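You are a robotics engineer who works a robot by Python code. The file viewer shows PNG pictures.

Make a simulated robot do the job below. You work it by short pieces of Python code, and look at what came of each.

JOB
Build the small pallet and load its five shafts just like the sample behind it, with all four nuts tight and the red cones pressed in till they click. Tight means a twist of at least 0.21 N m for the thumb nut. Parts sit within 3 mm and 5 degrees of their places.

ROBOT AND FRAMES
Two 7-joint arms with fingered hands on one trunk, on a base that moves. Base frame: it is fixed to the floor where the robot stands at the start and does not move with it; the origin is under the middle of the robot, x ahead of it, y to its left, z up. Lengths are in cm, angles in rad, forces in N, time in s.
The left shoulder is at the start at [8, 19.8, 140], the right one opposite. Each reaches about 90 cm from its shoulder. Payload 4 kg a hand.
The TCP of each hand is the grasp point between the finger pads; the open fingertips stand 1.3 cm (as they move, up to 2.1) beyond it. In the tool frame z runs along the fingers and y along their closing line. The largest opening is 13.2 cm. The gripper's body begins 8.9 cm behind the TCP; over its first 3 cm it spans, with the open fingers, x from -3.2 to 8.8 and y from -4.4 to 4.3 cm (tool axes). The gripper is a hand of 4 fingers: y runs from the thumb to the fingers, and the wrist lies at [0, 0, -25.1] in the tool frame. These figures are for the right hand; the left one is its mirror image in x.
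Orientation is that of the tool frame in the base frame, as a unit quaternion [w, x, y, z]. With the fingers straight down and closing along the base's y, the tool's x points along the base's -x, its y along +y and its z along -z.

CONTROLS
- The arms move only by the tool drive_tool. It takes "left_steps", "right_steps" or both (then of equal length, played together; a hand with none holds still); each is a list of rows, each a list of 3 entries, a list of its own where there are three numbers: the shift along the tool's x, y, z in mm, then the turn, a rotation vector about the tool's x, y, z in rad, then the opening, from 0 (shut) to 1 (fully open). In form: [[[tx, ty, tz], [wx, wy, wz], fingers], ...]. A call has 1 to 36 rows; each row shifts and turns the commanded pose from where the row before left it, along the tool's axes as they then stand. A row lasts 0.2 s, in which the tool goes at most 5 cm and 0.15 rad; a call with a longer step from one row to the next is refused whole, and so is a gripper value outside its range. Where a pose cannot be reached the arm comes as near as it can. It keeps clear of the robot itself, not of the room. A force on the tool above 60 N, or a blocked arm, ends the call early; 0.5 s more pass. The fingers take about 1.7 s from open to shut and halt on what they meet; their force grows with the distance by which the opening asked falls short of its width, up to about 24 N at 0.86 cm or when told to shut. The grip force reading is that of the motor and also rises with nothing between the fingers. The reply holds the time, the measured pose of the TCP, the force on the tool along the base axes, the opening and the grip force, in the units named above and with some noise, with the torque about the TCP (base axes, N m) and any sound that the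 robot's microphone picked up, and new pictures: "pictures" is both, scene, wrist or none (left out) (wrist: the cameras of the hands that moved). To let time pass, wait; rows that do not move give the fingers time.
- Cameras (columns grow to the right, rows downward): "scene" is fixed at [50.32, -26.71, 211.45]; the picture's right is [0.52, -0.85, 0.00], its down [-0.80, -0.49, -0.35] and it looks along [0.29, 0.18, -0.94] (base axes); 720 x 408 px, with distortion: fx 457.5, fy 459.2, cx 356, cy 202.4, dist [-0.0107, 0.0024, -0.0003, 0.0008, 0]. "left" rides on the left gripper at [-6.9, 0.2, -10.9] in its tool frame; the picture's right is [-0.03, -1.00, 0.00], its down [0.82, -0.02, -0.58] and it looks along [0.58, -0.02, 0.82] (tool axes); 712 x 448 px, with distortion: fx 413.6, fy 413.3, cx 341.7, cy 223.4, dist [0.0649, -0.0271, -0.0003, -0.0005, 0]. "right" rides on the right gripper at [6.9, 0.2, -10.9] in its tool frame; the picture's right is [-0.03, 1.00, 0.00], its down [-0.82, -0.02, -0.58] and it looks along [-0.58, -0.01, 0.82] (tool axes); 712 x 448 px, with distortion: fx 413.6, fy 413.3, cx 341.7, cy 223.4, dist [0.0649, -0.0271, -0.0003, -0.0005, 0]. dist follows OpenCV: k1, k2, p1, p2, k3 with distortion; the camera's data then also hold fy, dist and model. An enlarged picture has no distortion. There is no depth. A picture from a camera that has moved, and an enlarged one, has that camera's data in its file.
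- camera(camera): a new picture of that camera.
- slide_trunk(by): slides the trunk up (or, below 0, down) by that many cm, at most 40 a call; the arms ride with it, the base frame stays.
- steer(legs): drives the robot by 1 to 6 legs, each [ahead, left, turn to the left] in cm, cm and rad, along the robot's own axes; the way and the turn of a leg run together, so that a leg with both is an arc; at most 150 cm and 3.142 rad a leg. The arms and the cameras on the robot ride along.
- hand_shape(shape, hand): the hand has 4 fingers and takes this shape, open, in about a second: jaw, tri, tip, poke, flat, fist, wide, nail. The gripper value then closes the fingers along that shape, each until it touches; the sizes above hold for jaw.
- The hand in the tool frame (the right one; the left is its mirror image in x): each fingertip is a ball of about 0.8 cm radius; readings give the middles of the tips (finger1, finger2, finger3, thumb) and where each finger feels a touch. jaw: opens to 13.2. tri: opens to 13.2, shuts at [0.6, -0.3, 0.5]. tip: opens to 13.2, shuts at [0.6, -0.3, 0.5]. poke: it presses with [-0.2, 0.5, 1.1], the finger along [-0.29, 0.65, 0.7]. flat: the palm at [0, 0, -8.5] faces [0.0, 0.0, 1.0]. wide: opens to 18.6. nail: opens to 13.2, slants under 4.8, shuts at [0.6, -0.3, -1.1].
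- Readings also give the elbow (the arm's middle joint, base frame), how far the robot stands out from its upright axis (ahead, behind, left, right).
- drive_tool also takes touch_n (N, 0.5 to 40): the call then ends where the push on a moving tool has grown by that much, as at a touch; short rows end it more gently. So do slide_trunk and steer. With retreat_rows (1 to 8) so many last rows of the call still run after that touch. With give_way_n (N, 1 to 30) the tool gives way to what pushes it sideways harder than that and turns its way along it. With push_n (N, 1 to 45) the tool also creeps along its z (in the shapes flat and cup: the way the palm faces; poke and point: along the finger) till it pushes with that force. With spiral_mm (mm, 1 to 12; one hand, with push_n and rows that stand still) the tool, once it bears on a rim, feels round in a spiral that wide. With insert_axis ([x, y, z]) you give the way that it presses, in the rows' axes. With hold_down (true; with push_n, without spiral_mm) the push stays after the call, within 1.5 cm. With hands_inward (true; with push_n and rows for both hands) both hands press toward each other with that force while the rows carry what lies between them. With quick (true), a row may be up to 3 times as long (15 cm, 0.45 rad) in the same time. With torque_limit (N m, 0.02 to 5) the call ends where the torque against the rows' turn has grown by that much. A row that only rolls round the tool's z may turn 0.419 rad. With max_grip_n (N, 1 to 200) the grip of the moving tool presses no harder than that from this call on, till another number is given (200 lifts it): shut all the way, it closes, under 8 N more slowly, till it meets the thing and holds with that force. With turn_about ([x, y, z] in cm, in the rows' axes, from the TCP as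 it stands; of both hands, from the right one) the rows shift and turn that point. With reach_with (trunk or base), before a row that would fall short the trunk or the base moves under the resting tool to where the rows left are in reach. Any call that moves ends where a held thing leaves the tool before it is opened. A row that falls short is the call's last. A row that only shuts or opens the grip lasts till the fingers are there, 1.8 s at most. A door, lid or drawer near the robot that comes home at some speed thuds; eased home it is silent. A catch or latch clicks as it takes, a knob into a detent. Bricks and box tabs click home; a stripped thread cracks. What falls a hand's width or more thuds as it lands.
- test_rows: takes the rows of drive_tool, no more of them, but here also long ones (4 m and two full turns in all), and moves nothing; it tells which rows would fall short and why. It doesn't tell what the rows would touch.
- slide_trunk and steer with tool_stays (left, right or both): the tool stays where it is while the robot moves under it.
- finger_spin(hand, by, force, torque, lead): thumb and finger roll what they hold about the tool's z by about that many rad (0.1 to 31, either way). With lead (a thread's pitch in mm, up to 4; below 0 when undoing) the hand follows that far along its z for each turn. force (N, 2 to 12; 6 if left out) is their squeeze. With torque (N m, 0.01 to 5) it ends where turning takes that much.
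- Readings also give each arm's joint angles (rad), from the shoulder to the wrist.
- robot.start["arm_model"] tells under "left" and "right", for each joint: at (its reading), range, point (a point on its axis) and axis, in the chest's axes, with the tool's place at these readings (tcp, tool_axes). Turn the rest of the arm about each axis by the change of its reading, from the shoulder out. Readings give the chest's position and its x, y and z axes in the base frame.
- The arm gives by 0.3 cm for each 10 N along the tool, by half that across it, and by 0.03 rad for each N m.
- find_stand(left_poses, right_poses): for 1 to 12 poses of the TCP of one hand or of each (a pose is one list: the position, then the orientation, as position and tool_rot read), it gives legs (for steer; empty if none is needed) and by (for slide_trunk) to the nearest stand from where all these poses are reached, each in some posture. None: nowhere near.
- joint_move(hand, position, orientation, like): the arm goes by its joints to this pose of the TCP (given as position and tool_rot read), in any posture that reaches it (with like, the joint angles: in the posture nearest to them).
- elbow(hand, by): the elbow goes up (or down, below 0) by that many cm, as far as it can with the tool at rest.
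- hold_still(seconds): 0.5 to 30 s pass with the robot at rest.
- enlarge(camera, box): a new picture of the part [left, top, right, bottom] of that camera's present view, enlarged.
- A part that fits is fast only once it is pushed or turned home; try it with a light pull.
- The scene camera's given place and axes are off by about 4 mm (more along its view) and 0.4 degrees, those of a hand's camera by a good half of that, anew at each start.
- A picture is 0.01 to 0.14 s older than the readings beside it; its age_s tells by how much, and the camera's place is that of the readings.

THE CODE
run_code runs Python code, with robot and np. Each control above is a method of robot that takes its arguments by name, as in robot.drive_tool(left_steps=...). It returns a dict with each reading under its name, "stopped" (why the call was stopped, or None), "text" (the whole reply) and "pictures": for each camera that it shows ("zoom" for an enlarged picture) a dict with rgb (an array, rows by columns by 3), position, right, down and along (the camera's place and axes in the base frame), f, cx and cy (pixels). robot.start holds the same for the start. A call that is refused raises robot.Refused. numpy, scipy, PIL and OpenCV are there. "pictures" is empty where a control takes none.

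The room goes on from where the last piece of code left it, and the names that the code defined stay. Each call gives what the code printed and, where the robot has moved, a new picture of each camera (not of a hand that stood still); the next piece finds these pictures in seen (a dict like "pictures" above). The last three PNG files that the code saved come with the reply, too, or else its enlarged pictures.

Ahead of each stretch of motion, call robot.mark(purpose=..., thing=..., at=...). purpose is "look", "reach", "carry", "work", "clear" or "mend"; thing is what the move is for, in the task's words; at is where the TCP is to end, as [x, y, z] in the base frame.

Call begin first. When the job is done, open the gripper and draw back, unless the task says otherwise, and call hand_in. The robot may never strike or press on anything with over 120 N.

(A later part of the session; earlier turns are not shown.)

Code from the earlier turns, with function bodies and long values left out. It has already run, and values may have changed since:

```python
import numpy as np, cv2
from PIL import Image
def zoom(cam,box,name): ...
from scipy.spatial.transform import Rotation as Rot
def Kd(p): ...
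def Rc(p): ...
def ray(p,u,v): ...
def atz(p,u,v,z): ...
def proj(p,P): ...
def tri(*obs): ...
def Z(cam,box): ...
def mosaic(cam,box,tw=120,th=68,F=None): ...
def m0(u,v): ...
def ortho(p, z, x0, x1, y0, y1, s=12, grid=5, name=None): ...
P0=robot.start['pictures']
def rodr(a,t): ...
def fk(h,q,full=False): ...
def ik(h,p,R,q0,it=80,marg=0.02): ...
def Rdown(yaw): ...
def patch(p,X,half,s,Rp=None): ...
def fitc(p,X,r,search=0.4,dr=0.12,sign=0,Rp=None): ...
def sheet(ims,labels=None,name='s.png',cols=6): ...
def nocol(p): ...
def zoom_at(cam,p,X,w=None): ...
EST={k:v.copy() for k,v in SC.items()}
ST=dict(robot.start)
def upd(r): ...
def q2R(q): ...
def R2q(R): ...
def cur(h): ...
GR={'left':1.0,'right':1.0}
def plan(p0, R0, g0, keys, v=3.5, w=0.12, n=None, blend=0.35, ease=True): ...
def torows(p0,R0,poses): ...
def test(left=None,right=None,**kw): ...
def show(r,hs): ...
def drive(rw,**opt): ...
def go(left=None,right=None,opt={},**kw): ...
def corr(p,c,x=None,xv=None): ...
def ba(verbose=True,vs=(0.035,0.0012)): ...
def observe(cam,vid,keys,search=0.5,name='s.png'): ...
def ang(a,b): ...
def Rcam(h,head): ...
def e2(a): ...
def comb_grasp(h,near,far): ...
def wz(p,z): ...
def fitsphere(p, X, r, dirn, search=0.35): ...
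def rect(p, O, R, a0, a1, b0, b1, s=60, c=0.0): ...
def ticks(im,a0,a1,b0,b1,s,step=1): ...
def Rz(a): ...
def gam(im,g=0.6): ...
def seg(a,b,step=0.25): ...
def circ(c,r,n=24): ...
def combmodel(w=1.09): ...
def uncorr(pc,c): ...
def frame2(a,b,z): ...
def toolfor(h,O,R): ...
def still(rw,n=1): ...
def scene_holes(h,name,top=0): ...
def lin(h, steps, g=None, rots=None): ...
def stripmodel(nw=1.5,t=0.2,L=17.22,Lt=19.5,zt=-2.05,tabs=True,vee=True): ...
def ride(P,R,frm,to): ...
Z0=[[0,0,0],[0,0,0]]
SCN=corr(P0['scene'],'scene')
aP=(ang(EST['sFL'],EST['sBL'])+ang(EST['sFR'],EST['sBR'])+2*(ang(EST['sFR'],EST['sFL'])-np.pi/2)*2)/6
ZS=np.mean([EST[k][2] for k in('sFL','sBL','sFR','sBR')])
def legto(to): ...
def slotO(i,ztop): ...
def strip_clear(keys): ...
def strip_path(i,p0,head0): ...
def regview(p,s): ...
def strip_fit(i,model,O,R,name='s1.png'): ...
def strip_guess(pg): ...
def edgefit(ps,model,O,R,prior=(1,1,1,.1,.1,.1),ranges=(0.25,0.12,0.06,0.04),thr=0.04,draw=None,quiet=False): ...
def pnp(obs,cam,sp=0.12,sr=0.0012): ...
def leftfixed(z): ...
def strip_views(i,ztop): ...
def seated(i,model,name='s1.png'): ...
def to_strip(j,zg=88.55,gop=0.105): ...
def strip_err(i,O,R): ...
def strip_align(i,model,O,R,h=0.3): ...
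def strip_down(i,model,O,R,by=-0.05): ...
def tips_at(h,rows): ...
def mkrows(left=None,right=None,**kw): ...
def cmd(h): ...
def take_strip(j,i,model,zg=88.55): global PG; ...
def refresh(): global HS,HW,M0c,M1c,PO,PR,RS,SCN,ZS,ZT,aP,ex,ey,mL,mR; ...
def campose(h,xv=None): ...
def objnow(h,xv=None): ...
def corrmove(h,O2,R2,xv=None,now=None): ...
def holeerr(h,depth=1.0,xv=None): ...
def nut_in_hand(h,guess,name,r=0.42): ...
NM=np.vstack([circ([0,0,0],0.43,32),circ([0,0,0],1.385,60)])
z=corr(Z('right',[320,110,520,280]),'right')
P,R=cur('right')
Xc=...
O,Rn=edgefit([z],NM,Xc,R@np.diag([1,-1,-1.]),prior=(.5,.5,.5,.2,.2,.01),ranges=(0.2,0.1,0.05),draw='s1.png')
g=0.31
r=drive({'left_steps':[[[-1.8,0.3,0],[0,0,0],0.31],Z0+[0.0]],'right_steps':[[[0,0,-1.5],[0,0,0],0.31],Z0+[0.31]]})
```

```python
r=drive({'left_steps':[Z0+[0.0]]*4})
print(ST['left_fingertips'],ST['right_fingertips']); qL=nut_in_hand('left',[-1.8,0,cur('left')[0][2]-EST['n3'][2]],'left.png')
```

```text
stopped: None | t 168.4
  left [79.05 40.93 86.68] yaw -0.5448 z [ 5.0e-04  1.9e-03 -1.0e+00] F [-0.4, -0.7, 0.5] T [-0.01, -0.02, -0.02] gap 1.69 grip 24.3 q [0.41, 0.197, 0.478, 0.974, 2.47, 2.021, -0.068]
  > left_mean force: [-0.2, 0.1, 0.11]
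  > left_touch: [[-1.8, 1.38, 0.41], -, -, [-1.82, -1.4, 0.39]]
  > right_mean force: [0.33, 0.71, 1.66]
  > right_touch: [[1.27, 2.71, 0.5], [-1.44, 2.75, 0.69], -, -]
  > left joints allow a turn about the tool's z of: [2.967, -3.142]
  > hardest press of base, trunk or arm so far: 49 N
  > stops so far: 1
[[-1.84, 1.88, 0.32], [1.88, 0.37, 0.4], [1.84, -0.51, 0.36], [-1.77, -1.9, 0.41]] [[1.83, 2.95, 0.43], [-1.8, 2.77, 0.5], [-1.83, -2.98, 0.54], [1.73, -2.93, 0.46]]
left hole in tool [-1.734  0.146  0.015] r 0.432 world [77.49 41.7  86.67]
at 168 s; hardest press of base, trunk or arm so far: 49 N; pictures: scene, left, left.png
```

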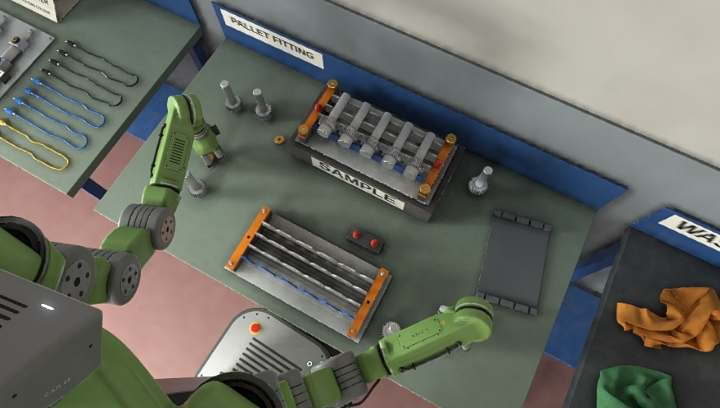

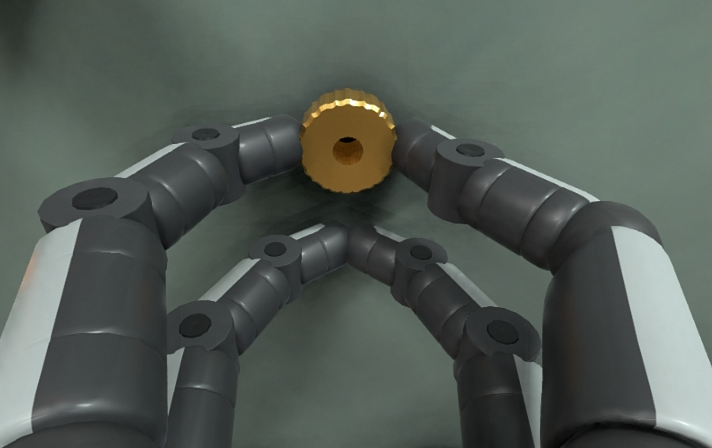

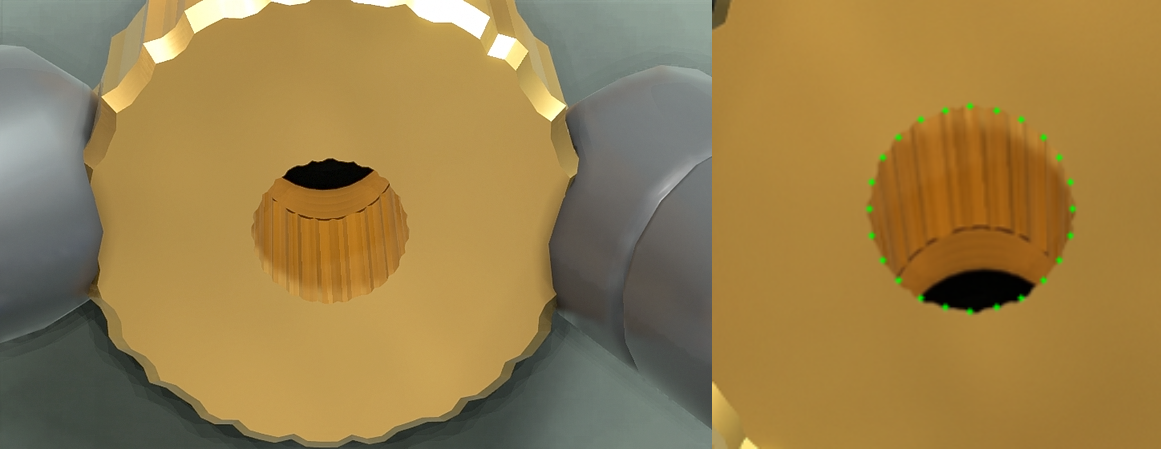

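```python
qL=np.array([-1.76,0.10,0.015])
def tool_at(h,q,X,head): R=Rcam(h,head); return np.array(X)-R@q,R
robot.mark(purpose="carry",thing="left thumb nut, onto the rear left stud",at=[73.6,16.4,93.4])
tp,tR=tool_at('left',qL,wz(EST['sBL'],ZS+1.62+0.5),aP+np.pi)
p,_=cmd('left')
ks=[(wz(p,93),None,0),(wz(tp+[2,6,0],96),tR,0),(wz(tp,95.5),None,0),(tp,None,0)]
r=drive(still(mkrows(ks,None,v=3),2))
def nut_pose(h,q,name):
    P,R=cur(h); z=corr(zoom_at(h,campose(h),P+R@q,w=150),h); F=np.diag([1,-1,-1.])
    O,Rn=edgefit([z],NM,P+R@q,R@F,prior=(.3,.3,.1,.05,.05,.001),ranges=(0.15,0.08,0.04),quiet=True)
    im=gam(z['rgb'],0.8).copy()
    for u,v in proj(z,O+NM[:,:3]@Rn.T): cv2.circle(im,(int(round(u)),int(round(v))),1,(0,255,0),-1)
    zs=corr(zoom_at('scene',SCN,O),'scene'); Xc,rr,ov=fitc(zs,O,0.42,search=0.3,dr=0.05)
    Image.fromarray(np.hstack([im,np.vstack([ov,cv2.resize(patch(zs,O,3,33),(200,249))])])).save(name)
    print(h,'in tool',(R.T@(O-P)).round(3),'axis',Rn[:,2].round(3),'world',O.round(3),'scene',Xc.round(3),round(rr,3)); return O,Rn,Xc
O,Rn,Xs=nut_pose('left',qL,'left.png'); print(O-EST['sBL'],Xs-EST['sBL'])
```

```text
stopped: None | t 171.7
  left [73.49 16.58 93.88] yaw 0.0600 z [ 0.0019  0.0021 -1.    ] F [0.0, -0.3, -0.4] T [-0.02, -0.01, 0.01] gap 1.68 grip 23.9 q [-0.141, -0.171, 0.674, 1.461, 2.103, 2.567, 0.724]
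  > left_mean force: [0.07, -0.04, -0.07]
  > left_touch: [[-1.86, 1.37, 0.41], -, -, [-1.85, -1.35, 0.36]]
  > right_mean force: [-0.79, 0.38, 2.81]
  > right_touch: [[1.37, 2.64, 0.55], [-1.47, 2.65, 0.74], -, -]
  > left joints allow a turn about the tool's z of: [4.014, -2.443]
  > hardest press of base, trunk or arm so far: 49 N
  > stops so far: 1
left in tool [-1.74   0.011  0.033] axis [-0.002 -0.009  1.   ] world [71.754 16.465 93.843] scene [71.662 16.475 93.843] 0.427
[-0.10751758  0.12145748  1.97942901] [-0.19868663  0.13209067  1.97942901]
at 172 s; hardest press of base, trunk or arm so far: 49 N; pictures: scene, left, left.png
```

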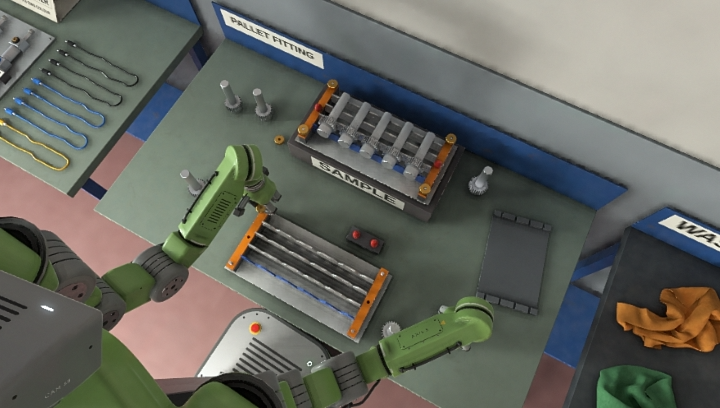

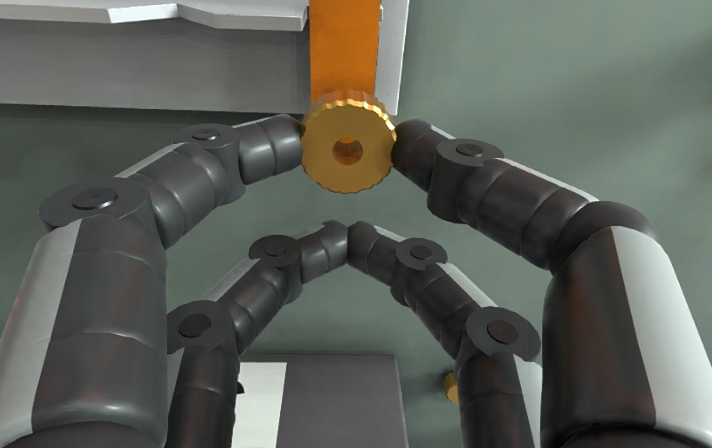

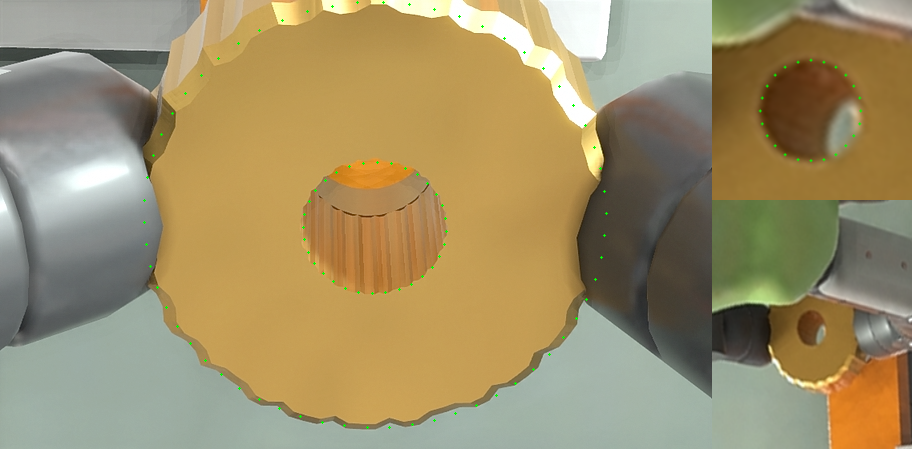

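```python
r=drive({**lin('left',[[0.14,-0.11,0],[0,0,0]]),**lin('right',[[0,0,0.3],[0,0,0]])})
O,Rn,Xs=nut_pose('left',np.array([-1.74,0.01,0.03]),'left.png'); print(O-EST['sBL'],Xs-EST['sBL'])
```

```text
stopped: None | t 172.6
  left [73.68 16.43 93.96] yaw 0.0600 z [ 2.e-03  1.e-04 -1.e+00] F [0.2, -0.4, 0.6] T [0.03, 0.0, 0.04] gap 1.68 grip 23.9 q [-0.145, -0.168, 0.672, 1.457, 2.103, 2.567, 0.726]
  right [ 71.87 -42.92  86.72] yaw 2.9994 z [-4.e-03  3.e-04 -1.e+00] F [-0.6, 0.4, 0.3] T [-0.02, -0.02, 0.04] gap 4.2 grip 0.2 q [0.623, 0.129, 0.321, 1.299, 2.379, 2.176, 0.339]
  > left_touch: [[-1.85, 1.41, 0.4], -, -, [-1.77, -1.46, 0.42]]
  > right_touch: [[1.26, 2.7, 0.51], [-1.33, 2.76, 0.52], -, -]
  > left joints allow a turn about the tool's z of: [4.014, -2.443]
  > right joints allow a turn about the tool's z of: [2.618, -3.491]
  > hardest press of base, trunk or arm so far: 49 N
  > stops so far: 1
left in tool [-1.836  0.065  0.061] axis [-0.028  0.007  1.   ] world [71.851 16.255 93.896] scene [71.83  16.309 93.896] 0.426
[-0.01005138 -0.08793482  2.03179091] [-0.03149555 -0.03428921  2.03179091]
at 173 s; hardest press of base, trunk or arm so far: 49 N; pictures: scene, left.png
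```

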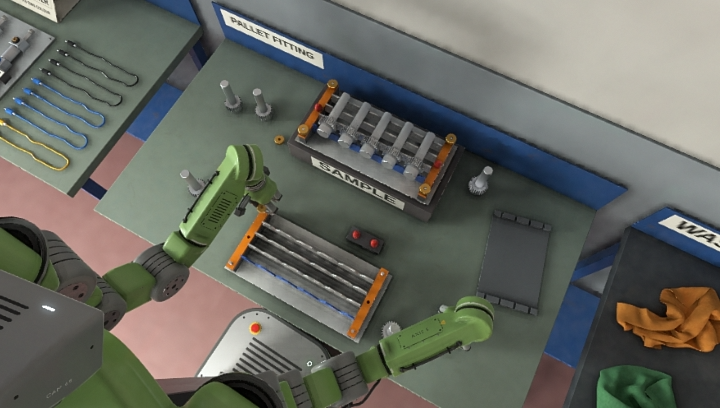

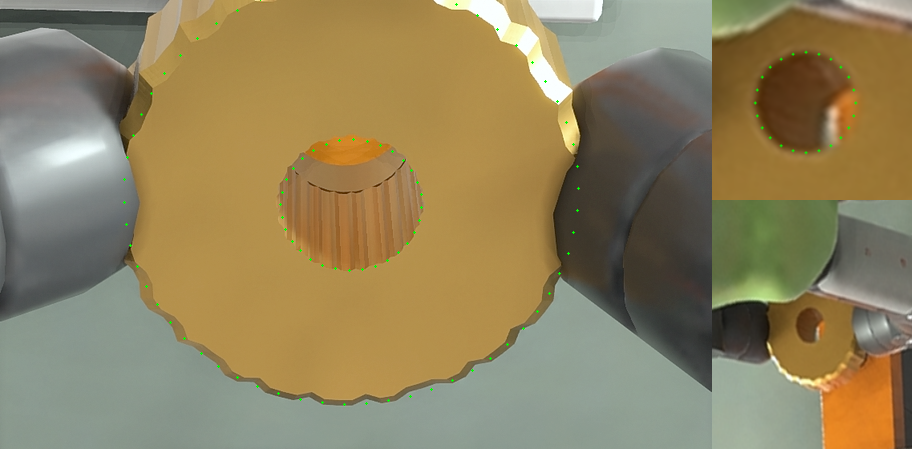

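```python
r=drive(lin('left',[[0.02,0.02,-0.15]]+[[0,0,-0.15]]*14),touch_n=4)
O,Rn,Xs=nut_pose('left',np.array([-1.78,0.03,0.03]),'left.png'); print(O-EST['sBL'],Xs-EST['sBL'])
```

```text
stopped: stopped in row 15 (left hand): the force on the tool changed by as much as was asked; the commanded pose now lies on the row's line, as far along as the tool got | t 176.0
  left [73.73 16.52 92.14] yaw 0.0600 z [ 0.0019  0.0021 -1.    ] F [-1.9, 0.4, 0.1] T [0.03, 0.03, -0.01] gap 1.68 grip 24.3 q [-0.143, -0.141, 0.6, 1.466, 2.168, 2.485, 0.787]
  > left_touch: [[-1.93, 1.45, 0.37], -, -, [-1.8, -1.33, 0.36]]
  > right_touch: [[1.26, 2.71, 0.63], [-1.25, 2.7, 0.66], -, -]
  > left joints allow a turn about the tool's z of: [4.014, -2.269]
  > hardest press of base, trunk or arm so far: 49 N
  > stops so far: 1
  > stopped in row 15 (left hand): the force on the tool changed by as much as was asked; the commanded pose now lies on the row's line, as far along as the tool got
left in tool [-1.711  0.145  0.055] axis [-0.028 -0.013  1.   ] world [72.03  16.273 92.081] scene [71.865 16.447 92.081] 0.425
[ 0.16933188 -0.07048583  0.2176382 ] [0.00433924 0.10318471 0.2176382 ]
at 176 s; hardest press of base, trunk or arm so far: 49 N; pictures: scene, left, left.png
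```

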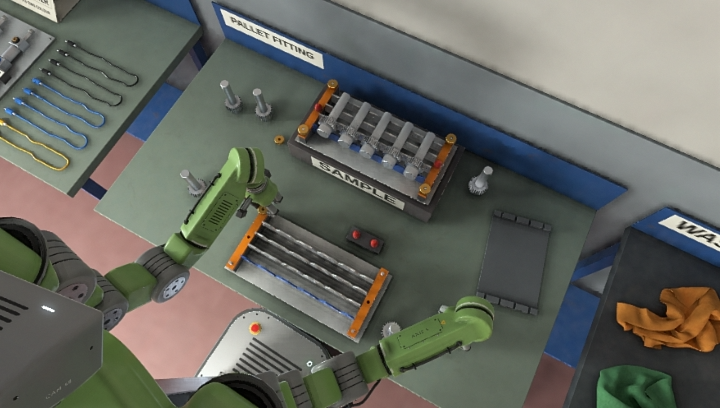

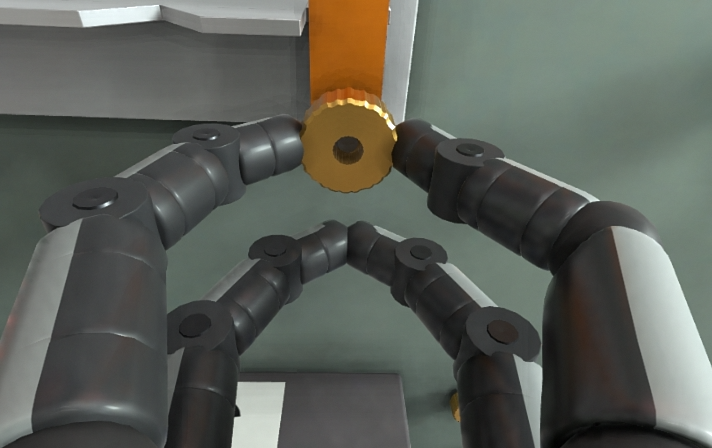

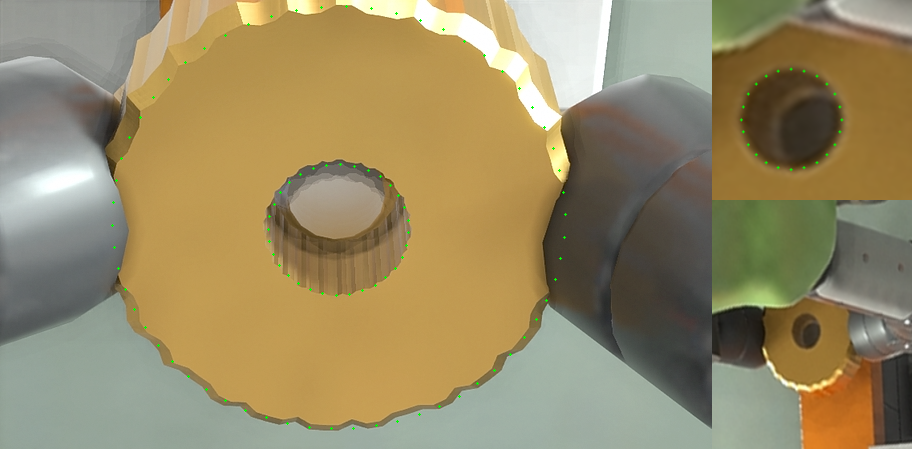

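```python
def nut_depth(h,name,q=None):
    P,R=cur(h); sg=-1 if h=='left' else 1; q=np.array([1.8*sg,0,0.03]) if q is None else q
    z=corr(zoom_at(h,campose(h),P+R@q,w=150),h); Image.fromarray(gam(z['rgb'],0.7)).save(name); return z
robot.mark(purpose="work",thing="rear left thumb nut: screw it down",at=[73.7,16.5,91.9])
r=upd(robot.finger_spin(hand='left',by=2.0,lead=1.25,torque=0.28)); show(r,['left']); print(r['text'][-600:]); print(ST['left_fingertips'])
z=nut_depth('left','left.png')
```

```text
stopped: the grip shut on nothing | t 191.0
  left [72.73 16.37 92.02] yaw -1.6684 z [-8.5e-03  4.0e-04 -1.0e+00] F [-2.9, -1.5, 0.5] T [-0.07, 0.0, -0.02] gap 0.34 grip 8.8 q [-0.148, -0.297, 0.862, 1.292, 2.25, 2.375, -0.855]
  > left_mean force: [-3.37, -0.51, -0.01]
  > left_touch: [[-1.39, 1.14, 0.42], [1.4, 1.42, 0.32], [1.36, 0.34, 0.26], -]
  > right_mean force: [0.0, -0.06, -0.59]
  > right_touch: [[1.3, 2.67, 0.52], [-1.32, 2.67, 0.46], -, -]
  > hardest press of base, trunk or arm so far: 49 N
  > stops so far: 1
  > fingers rolled: 1.379
  > strokes: 2
  > stopped: the grip shut on nothing
85, 0.53], [-1.77, -2.78, 0.49], [1.79, -2.85, 0.57]]
right_touch: [[1.3, 2.67, 0.52], [-1.32, 2.67, 0.46], -, -]
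right_joint angles: [0.621, 0.129, 0.319, 1.297, 2.379, 2.176, 0.339]
right_elbow: [46.47, -25.26, 110.4]
trunk travel left (down, up): [-81.3, 2.7]
robot x, y, heading: [28.08, 1.81, 0.013]
stands out: [51.3, 27.5, 27.5, 51.9]
chest position: [28.13, 1.64, 140.28]
chest axes: [[0.9999, 0.011, -0.0017], [-0.011, 0.9999, 0.0009], [0.0017, -0.0009, 1.0]]
hardest press of base, trunk or arm so far: 49 N
stops so far: 1
fingers rolled: 1.379
strokes: 2
stopped: the grip shut on nothing
[[-1.82, 1.41, 0.35], [1.79, 1.65, 0.37], [1.85, 0.09, 0.29], [-1.9, 0.06, 0.15]]
at 191 s; hardest press of base, trunk or arm so far: 49 N; pictures: scene, left, left.png
```

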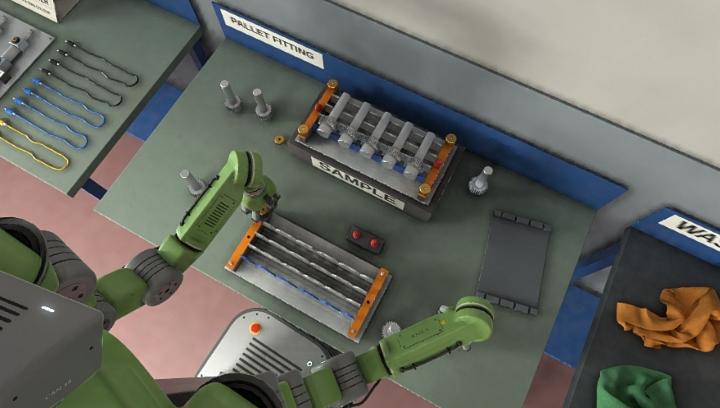

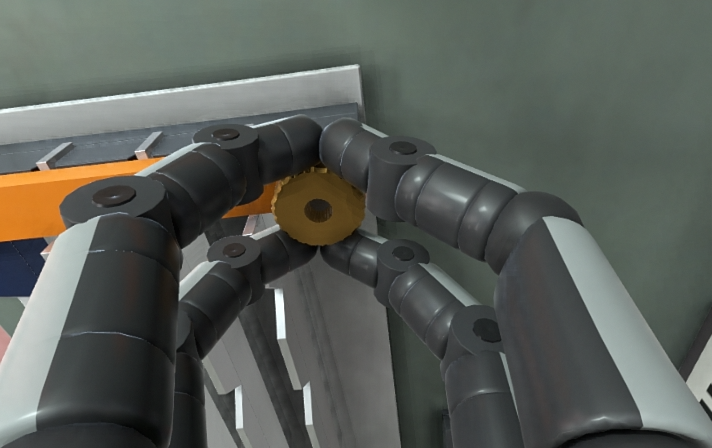

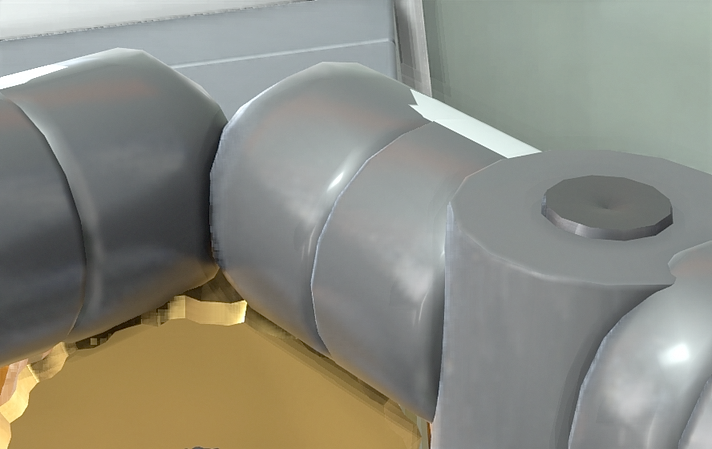

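```python
oS=observe('scene','s2',['sFL','sFR','sBR'],search=0.3,name='s1.png')
def stud_in_nut(h,k,name):
    p=campose(h); X=EST[k]; z=corr(zoom_at(h,p,X+[0,0,0.2],w=120),h)
    Xh,rh,o1=fitc(z,X+[0,0,0.2],0.43,search=0.35,dr=0.03)
    u,v=proj(z,Xh)[0]; d=Xh-z['position']; d/=np.linalg.norm(d); hdir=wz(d,0)/np.linalg.norm(d[:2]); tn=np.linalg.norm(d[:2])/-d[2]
    Xs,rs,o2=fitc(z,Xh-hdir*0.2*tn,0.295,search=0.16,dr=0.04)
    dep=-((Xs-Xh)@hdir)/tn; P,R=cur(h)
    print(h,'stud top below nut top %.3f'%dep,'r',round(rh,3),round(rs,3),'nut in tool',(R.T@(atz(z,u,v,X[2]+dep)-P)).round(2))
    Image.fromarray(np.hstack([gam(z['rgb'],0.6),np.vstack([gam(o1,0.6),gam(cv2.resize(o2,(200,249)),0.6)])])).save(name); return dep
stud_in_nut('left','sBL','left.png'); print(cmd('left'))
```

```text
sFL [55.25 15.36 91.87] [-0.06  0.04  0.  ] 0.333
sFR [ 57.37 -21.64  91.87] [-0.17 -0.11  0.  ] 0.324
sBR [ 74.09 -20.53  91.86] [-0.01 -0.    0.  ] 0.294
left stud top below nut top 0.424 r 0.44 0.289 nut in tool [ 0.03  0.93 -0.26]
(array([72.72384486, 16.32633648, 92.05893423]), array([[-9.83322748e-02, -9.95124077e-01, -7.67046500e-03],
       [-9.95152799e-01,  9.83392809e-02, -5.40715314e-04],
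       [ 1.29238684e-03,  7.58011495e-03, -9.99970435e-01]]))
at 191 s; hardest press of base, trunk or arm so far: 49 N; pictures: scene, s1.png, left.png
```

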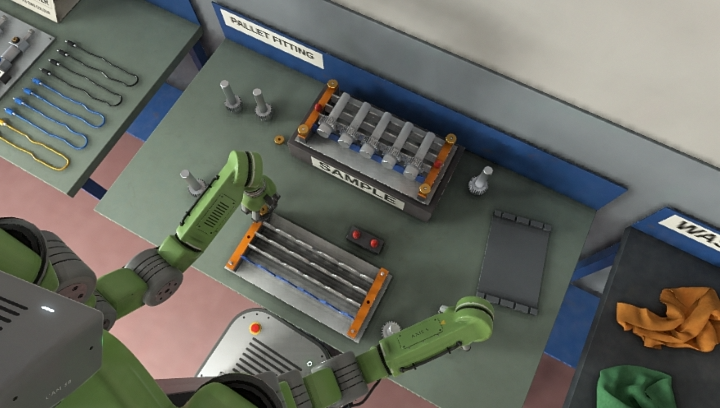

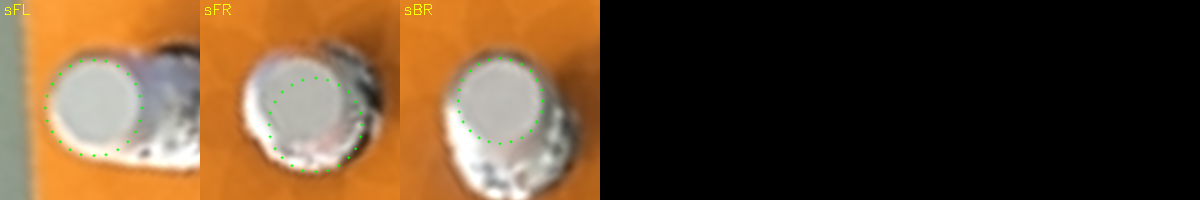

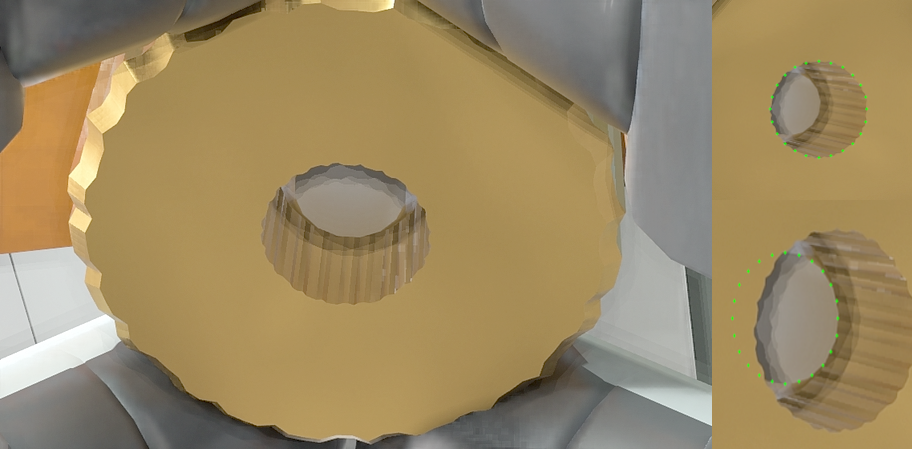

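```python
GR['left']=0.0
def roll_rows(total,g,dz=0.0,step=0.415):
    n=int(np.ceil(abs(total)/step)); return [[[0,0,dz*10/n],[0,0,total/n],g] for _ in range(n)]
GO=0.15
c,Rc_=cmd('left'); head=np.arctan2(-Rc_[1,0],-Rc_[0,0])
GR['left']=GO
rw=mkrows([(wz(EST['sBL'],92.25),Rcam('left',head),GO)],None,v=0.6)
rw['left_steps']=[Z0+[GO]]+rw['left_steps']
r=drive(rw)
try: r=drive({'left_steps':roll_rows(-3.1,GO)})
except robot.Refused as e: print(e)
stud_in_nut('left','sBL','left.png'); print(ST['left_fingertips'])
```

```text
stopped: None | t 193.3
  left [71.9  16.34 92.29] yaw -1.6712 z [ 0.  0. -1.] F [0.5, 0.6, 1.8] T [-0.01, 0.0, 0.02] gap 2.18 grip 0.0 q [-0.154, -0.333, 0.874, 1.328, 2.248, 2.379, -0.852]
  > left_touch: [-, [2.07, 2.69, 1.04], -, -]
  > right_touch: [[1.29, 2.7, 0.46], [-1.25, 2.65, 0.62], -, -]
  > left joints allow a turn about the tool's z of: [2.269, -4.014]
  > hardest press of base, trunk or arm so far: 49 N
  > stops so far: 1
stopped: None | t 195.7
  left [71.82 16.56 92.33] yaw 1.4320 z [ 0.  0. -1.] F [0.6, 5.5, 2.6] T [0.02, 0.01, -0.14] gap 1.99 grip 0.1 q [-0.152, -0.075, 0.363, 1.698, 2.056, 2.621, 2.059]
  > left_touch: [-, -, -, [-2.2, -2.3, 1.21]]
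  > right_touch: [[1.27, 2.69, 0.51], [-1.31, 2.7, 0.59], -, -]
  > left joints allow a turn about the tool's z of: [5.411, -1.047]
  > hardest press of base, trunk or arm so far: 49 N
  > stops so far: 1
left stud top below nut top 0.415 r 0.437 0.286 nut in tool [-0.37  0.12  0.05]
[[-1.8, 1.79, 0.5], [1.82, 1.82, 0.53], [1.8, -1.78, 0.47], [-1.77, -1.94, 0.58]]
at 196 s; hardest press of base, trunk or arm so far: 49 N; pictures: scene, left, left.png
```

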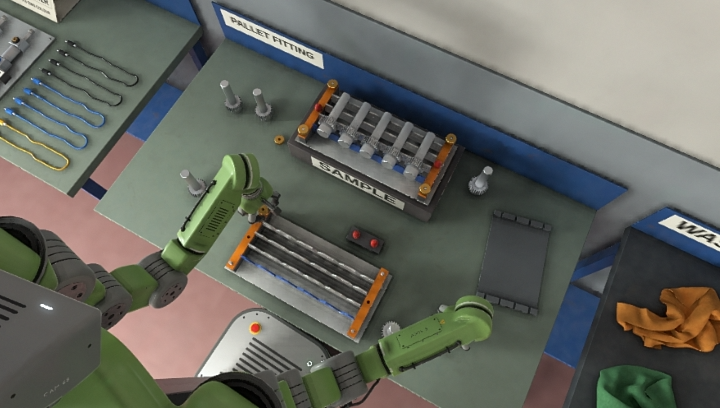

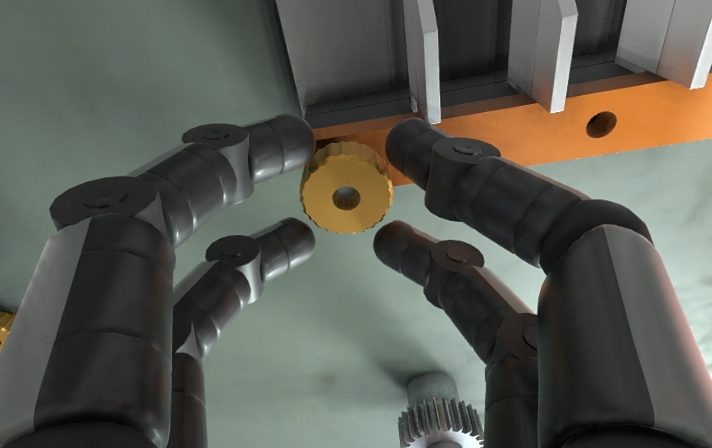

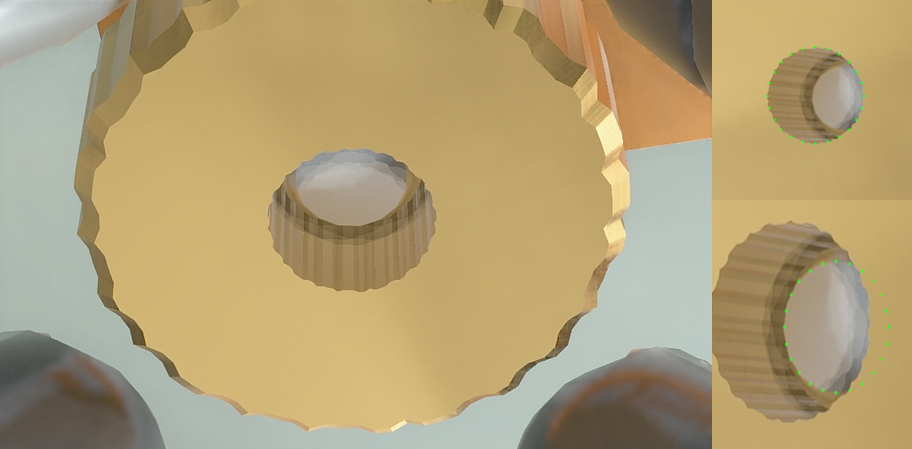

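```python
r=drive({'left_steps':[Z0+[0.0]]}); print(ST['left_fingertips'])
try: r=drive({'left_steps':roll_rows(4.3,0.0,dz=0.085)},torque_limit=0.25)
except robot.Refused as e: print(e)
print(ST['left_fingertips']); stud_in_nut('left','sBL','left.png')
```

```text
stopped: None | t 197.0
  left [72.01 16.34 92.34] yaw 1.4307 z [-0.0013  0.0015 -1.    ] F [0.8, 2.9, 0.0] T [-0.05, 0.01, 0.03] gap 0.02 grip 21.4 q [-0.154, -0.073, 0.363, 1.693, 2.058, 2.621, 2.059]
  > left_mean force: [-0.25, 1.52, 0.15]
  > left_touch: [-, [1.41, 0.35, 0.44], [1.32, -0.41, 0.44], -]
  > right_mean force: [-0.29, -0.09, -0.71]
  > right_touch: [[1.27, 2.7, 0.62], [-1.41, 2.61, 0.53], -, -]
  > left joints allow a turn about the tool's z of: [5.411, -1.047]
  > hardest press of base, trunk or arm so far: 49 N
  > stops so far: 1
[[-1.78, 0.72, 0.47], [1.79, 0.57, 0.44], [1.83, -0.7, 0.36], [-1.95, -0.43, 0.46]]
stopped: None | t 199.8
  left [71.66 16.45 92.23] yaw -2.8728 z [ 0.  0. -1.] F [-4.2, 1.1, 0.1] T [0.01, -0.06, 0.03] gap 0.02 grip 23.9 q [-0.15, -0.41, 1.021, 1.21, 2.304, 2.297, -2.002]
  > right_touch: [[1.29, 2.63, 0.46], [-1.29, 2.75, 0.48], -, -]
  > left joints allow a turn about the tool's z of: [1.047, -5.236]
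  > hardest press of base, trunk or arm so far: 49 N
  > stops so far: 1
[[-1.78, 0.72, 0.47], [1.87, 0.1, 0.14], [1.8, -0.63, 0.4], [-1.98, 0.17, 0.03]]
left stud top below nut top 0.337 r 0.443 0.291 nut in tool [-0.07 -0.21  0.03]
at 200 s; hardest press of base, trunk or arm so far: 49 N; pictures: scene, left, left.png
```

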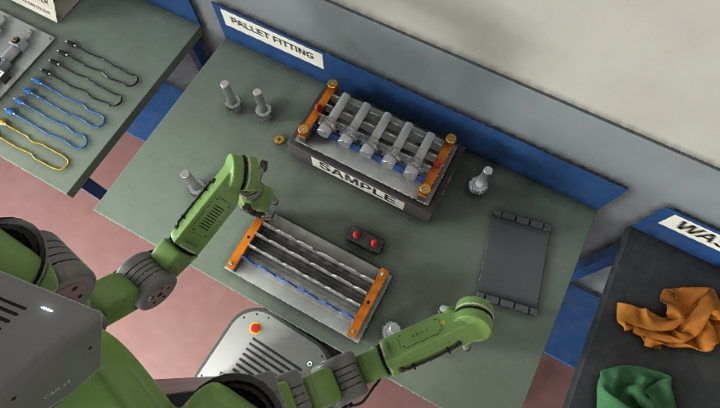

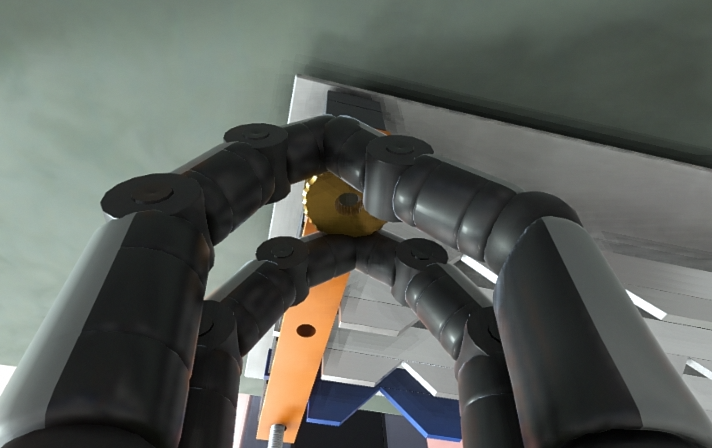

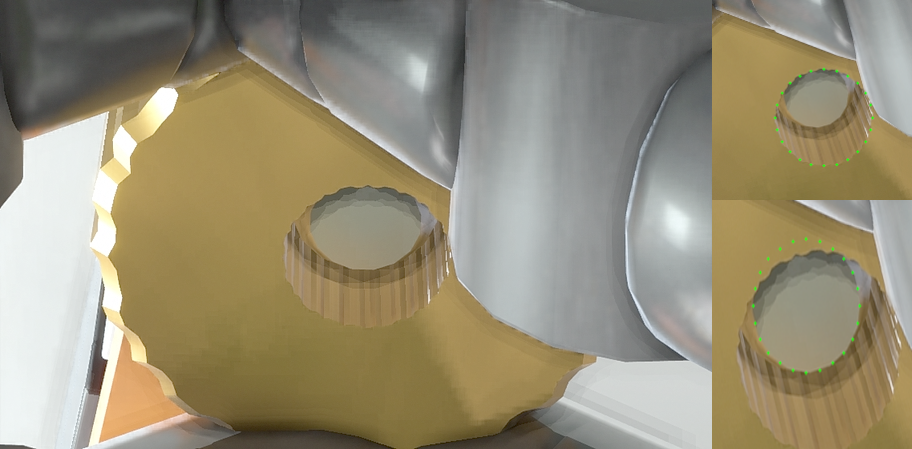

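```python
NM2=np.vstack([circ([0,0,0],0.43,32),circ([0,0,0],1.385,60)])
def nut_pose2(h,q,name,tilt=0.15):
    P,R=cur(h); z=corr(zoom_at(h,campose(h),P+R@q,w=150),h); F=np.diag([1,-1,-1.])
    Xc,rr,ov=fitc(z,P+R@q,0.43,search=0.4,dr=0.05,Rp=R@F)
    O,Rn=edgefit([z],NM2,Xc,R@F,prior=(.3,.3,.2,tilt,tilt,.001),ranges=(0.15,0.08,0.04),quiet=True)
    im=gam(z['rgb'],0.6).copy()
    for u,v in proj(z,O+np.vstack([NM2,circ([0,0,-1.2],0.43,32),circ([0,0,-1.1],1.45,60)])[:,:3]@Rn.T): cv2.circle(im,(int(round(u)),int(round(v))),1,(0,255,0),-1)
    Image.fromarray(cv2.resize(im,None,fx=1.5,fy=1.5)).save(name)
    print(h,'in tool',(R.T@(O-P)).round(3),'axis in tool',(R.T@Rn[:,2]).round(3),'world',O.round(3)); return O,Rn,z
O,Rn,z=nut_pose2('right',np.array([0,2.35,-0.25]),'right.png')
```

```text
right in tool [ 0.298  1.918 -0.23 ] axis in tool [-0.058 -0.099 -0.993] world [ 71.658 -40.839  86.95 ]
at 200 s; hardest press of base, trunk or arm so far: 49 N; pictures: right.png
```

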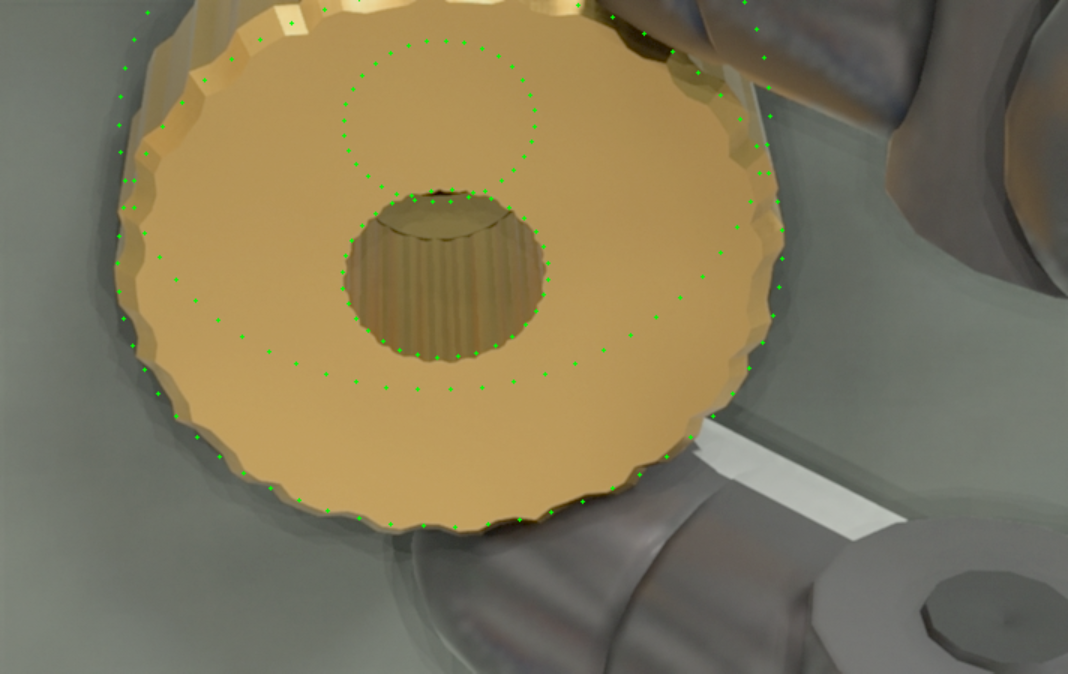

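```python
P,R=cur('right'); o,rv=ray(z,*proj(z,O)[0]); ot,rt=R.T@(o-P),R.T@rv; qR=ot+rt*(0.03-ot[0])/rt[0]; print(qR)
Rh=Rcam('right',2.7)@Rot.from_rotvec([0.11,0,0]).as_matrix(); print(Rh@[0,-0.11,-0.994])
```

```text
[0.03       1.98983126 0.19687275]
[-9.21173496e-05 -1.94863477e-04  1.00006797e+00]
at 200 s; hardest press of base, trunk or arm so far: 49 N; pictures: none, as the robot has not moved
```

```python
P,R=cur('right')
for i in range(4):
    p=robot.camera(camera='right')['pictures']['right']; print(p['position'],(R.T@(p['position']-P)).round(3),(Rc(p)@R).round(4).tolist(),p['age_s'])
P,R=cur('left'); p=robot.camera(camera='left')['pictures']['left']; print((R.T@(p['position']-P)).round(3),(Rc(p)@R).round(4).tolist())
for h in('left','right'):
    P,R=np.array(robot.start[h+'_position']),q2R(robot.start[h+'_tool_rot']); p=P0[h]; print((R.T@(p['position']-P)).round(3),(Rc(p)@R).round(4).tolist())
```

```text
[ 64.92 -41.67  97.56] [  6.892   0.138 -10.813] [[-0.024, 0.9997, -0.0002], [-0.8158, -0.0197, -0.5779], [-0.5778, -0.0137, 0.8161]] 0.05
[ 64.92 -41.67  97.56] [  6.892   0.138 -10.813] [[-0.024, 0.9997, -0.0002], [-0.8158, -0.0197, -0.5779], [-0.5778, -0.0137, 0.8161]] 0.05
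[ 64.92 -41.67  97.56] [  6.892   0.138 -10.813] [[-0.024, 0.9997, -0.0002], [-0.8158, -0.0197, -0.5779], [-0.5778, -0.0137, 0.8161]] 0.05
[ 64.92 -41.67  97.56] [  6.892   0.138 -10.813] [[-0.024, 0.9997, -0.0002], [-0.8158, -0.0197, -0.5779], [-0.5778, -0.0137, 0.8161]] 0.05
[-6.970e+00 -1.000e-03 -1.081e+01] [[-0.0238, -0.9997, -0.0013], [0.8156, -0.0187, -0.5783], [0.5782, -0.0148, 0.8158]]
[ -6.94   0.11 -10.96] [[-0.0259, -0.9997, 0.0011], [0.8156, -0.0218, -0.5782], [0.578, -0.014, 0.8159]]
[  6.841   0.244 -10.956] [[-0.0272, 0.9996, 0.0011], [-0.8152, -0.0216, -0.5787], [-0.5785, -0.0167, 0.8155]]
at 200 s; hardest press of base, trunk or arm so far: 49 N; pictures: none, as the robot has not moved
```

```python
def toolcam(z,h):
    s=1 if h=='right' else -1; q=dict(z)
    q.update(position=np.array([6.9*s,0.17,-10.88]),right=np.array([-0.0255,0.9997*s,0]),down=np.array([-0.8156*s,-0.0205,-0.5782]),along=np.array([-0.578*s,-0.015,0.8158]))
    return corr(q,h)
def tcp_now(h):
    P,R=cur(h); p=robot.camera(camera=h)['pictures'][h]; s=1 if h=='right' else -1
    return (P+p['position']-R@[6.9*s,0.17,-10.88])/2,R
zt=toolcam(z,'right'); o,rv=ray(zt,*proj(z,O)[0]); qR=o+rv*(0.03-o[0])/rv[0]; print(qR)
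robot.mark(purpose="carry",thing="right thumb nut, onto the rear right stud",at=[73.2,-22.3,92.5])
tp=wz(EST['sBR'],ZS+1.62+0.6)-Rh@qR; p,_=cmd('right')
ks=[(wz(p,94),None,None),(wz(tp+[0.5,-5,0],96.3),Rh,None),(wz(tp,95.8),None,None),(tp,None,None)]
test(None,ks,v=3)
r=drive(still(mkrows(None,ks,v=3),2))
O,Rn,z=nut_pose2('right',qR,'right.png'); zt=toolcam(z,'right'); o,rv=ray(zt,*proj(z,O)[0]); qR=o+rv*(0.03-o[0])/rv[0]
P,R=tcp_now('right'); print(qR,P+R@qR-EST['sBR'])
```

```text
[0.03       2.0078915  0.12971692]
12 rows: every row is in reach
right fingertips at the last pose, as now bent (base frame): [[72.9, -19.0, 93.6], [76.1, -20.6, 93.7], [73.7, -25.6, 94.3], [70.4, -24.2, 94.3]]
stopped: None | t 203.3
  right [ 73.22 -22.32  94.77] yaw 2.7031 z [-0.0488 -0.0997 -0.9938] F [-0.9, -0.1, -0.7] T [0.05, -0.01, 0.03] gap 4.17 grip 0.1 q [0.059, -0.105, 0.567, 1.538, 1.798, 2.791, 0.682]
  > left_mean force: [-3.64, 0.84, -0.18]
  > right_mean force: [-0.43, -0.05, -0.66]
  > right_touch: [[1.31, 2.68, 0.51], [-1.3, 2.71, 0.6], -, -]
  > right joints allow a turn about the tool's z of: [2.269, -4.189]
  > hardest press of base, trunk or arm so far: 49 N
  > stops so far: 1
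right in tool [0.077 2.034 0.239] axis in tool [-0.06  -0.167 -0.984] world [ 73.997 -20.48   94.307]
[0.03       1.91235184 0.04784111] [-1.05976119e-01  1.34945492e-03  2.59547771e+00]
at 203 s; hardest press of base, trunk or arm so far: 49 N; pictures: scene, right, right.png
```

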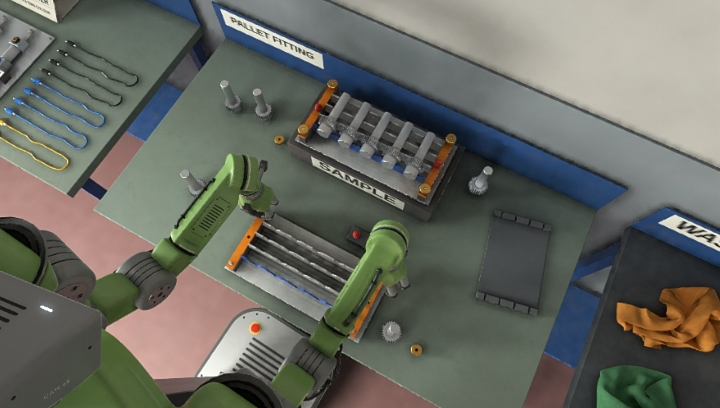

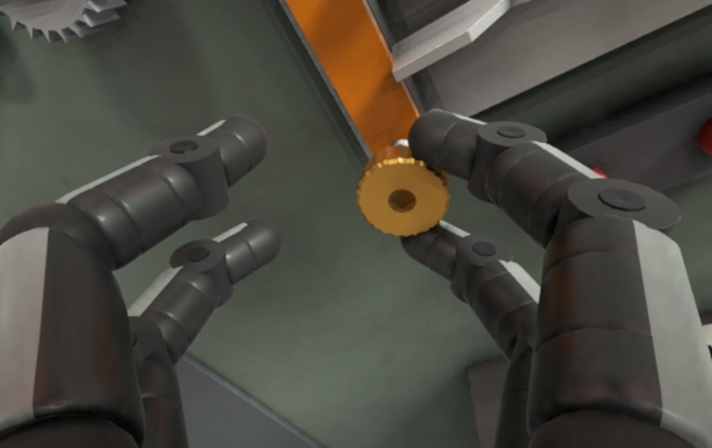

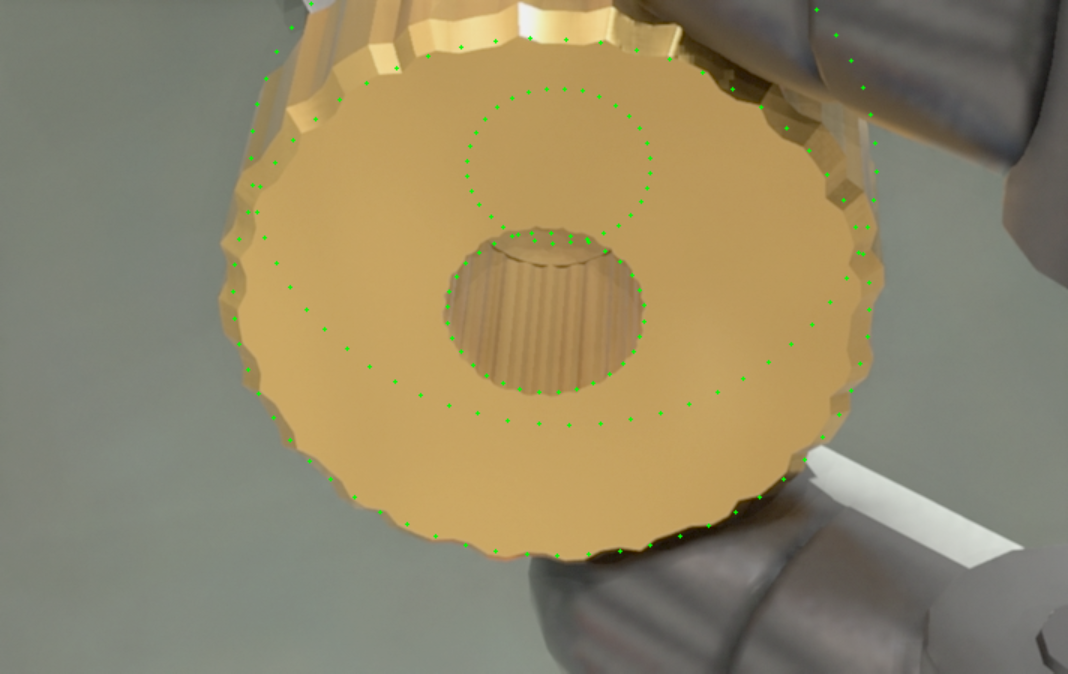

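```python
c,Rcm=cmd('right'); R2_=Rcm@Rot.from_rotvec([0.04,0,0]).as_matrix(); bot=qR+np.array([0,0.15*1.6,1.58])
c2=c+Rcm@bot+np.array([0.07,-0.07,-0.45])-R2_@bot
rw=mkrows(None,[(c2,R2_,None)],v=0.25,w=0.03)
dn=[float(x) for x in R2_.T@np.array([0,0,-1.5])]
rw['right_steps']+=[[dn,[0,0,0],GR['right']]]*14
r=drive(rw,touch_n=4)
O,Rn,z=nut_pose2('right',qR,'right.png'); P,R=tcp_now('right'); print(P+R@qR-EST['sBR'])
```

```text
stopped: stopped in row 17 (right hand): the force on the tool changed by as much as was asked; the commanded pose now lies on the row's line, as far along as the tool got | t 207.3
  right [ 73.36 -22.17  92.55] yaw 2.7031 z [-0.0619 -0.1312 -0.9894] F [-1.2, 1.4, 0.2] T [0.02, 0.01, 0.05] gap 4.15 grip 0.0 q [0.037, -0.065, 0.473, 1.525, 1.901, 2.635, 0.834]
  > right_touch: [[1.32, 2.73, 0.62], [-1.32, 2.56, 0.5], -, -]
  > right joints allow a turn about the tool's z of: [2.269, -4.189]
  > hardest press of base, trunk or arm so far: 49 N
  > stops so far: 1
  > stopped in row 17 (right hand): the force on the tool changed by as much as was asked; the commanded pose now lies on the row's line, as far along as the tool got
right in tool [-0.149  1.906  0.216] axis in tool [-0.017 -0.141 -0.99 ] world [ 74.282 -20.554  92.06 ]
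[0.05396561 0.10104269 0.38253122]
at 207 s; hardest press of base, trunk or arm so far: 49 N; pictures: scene, right, right.png
```

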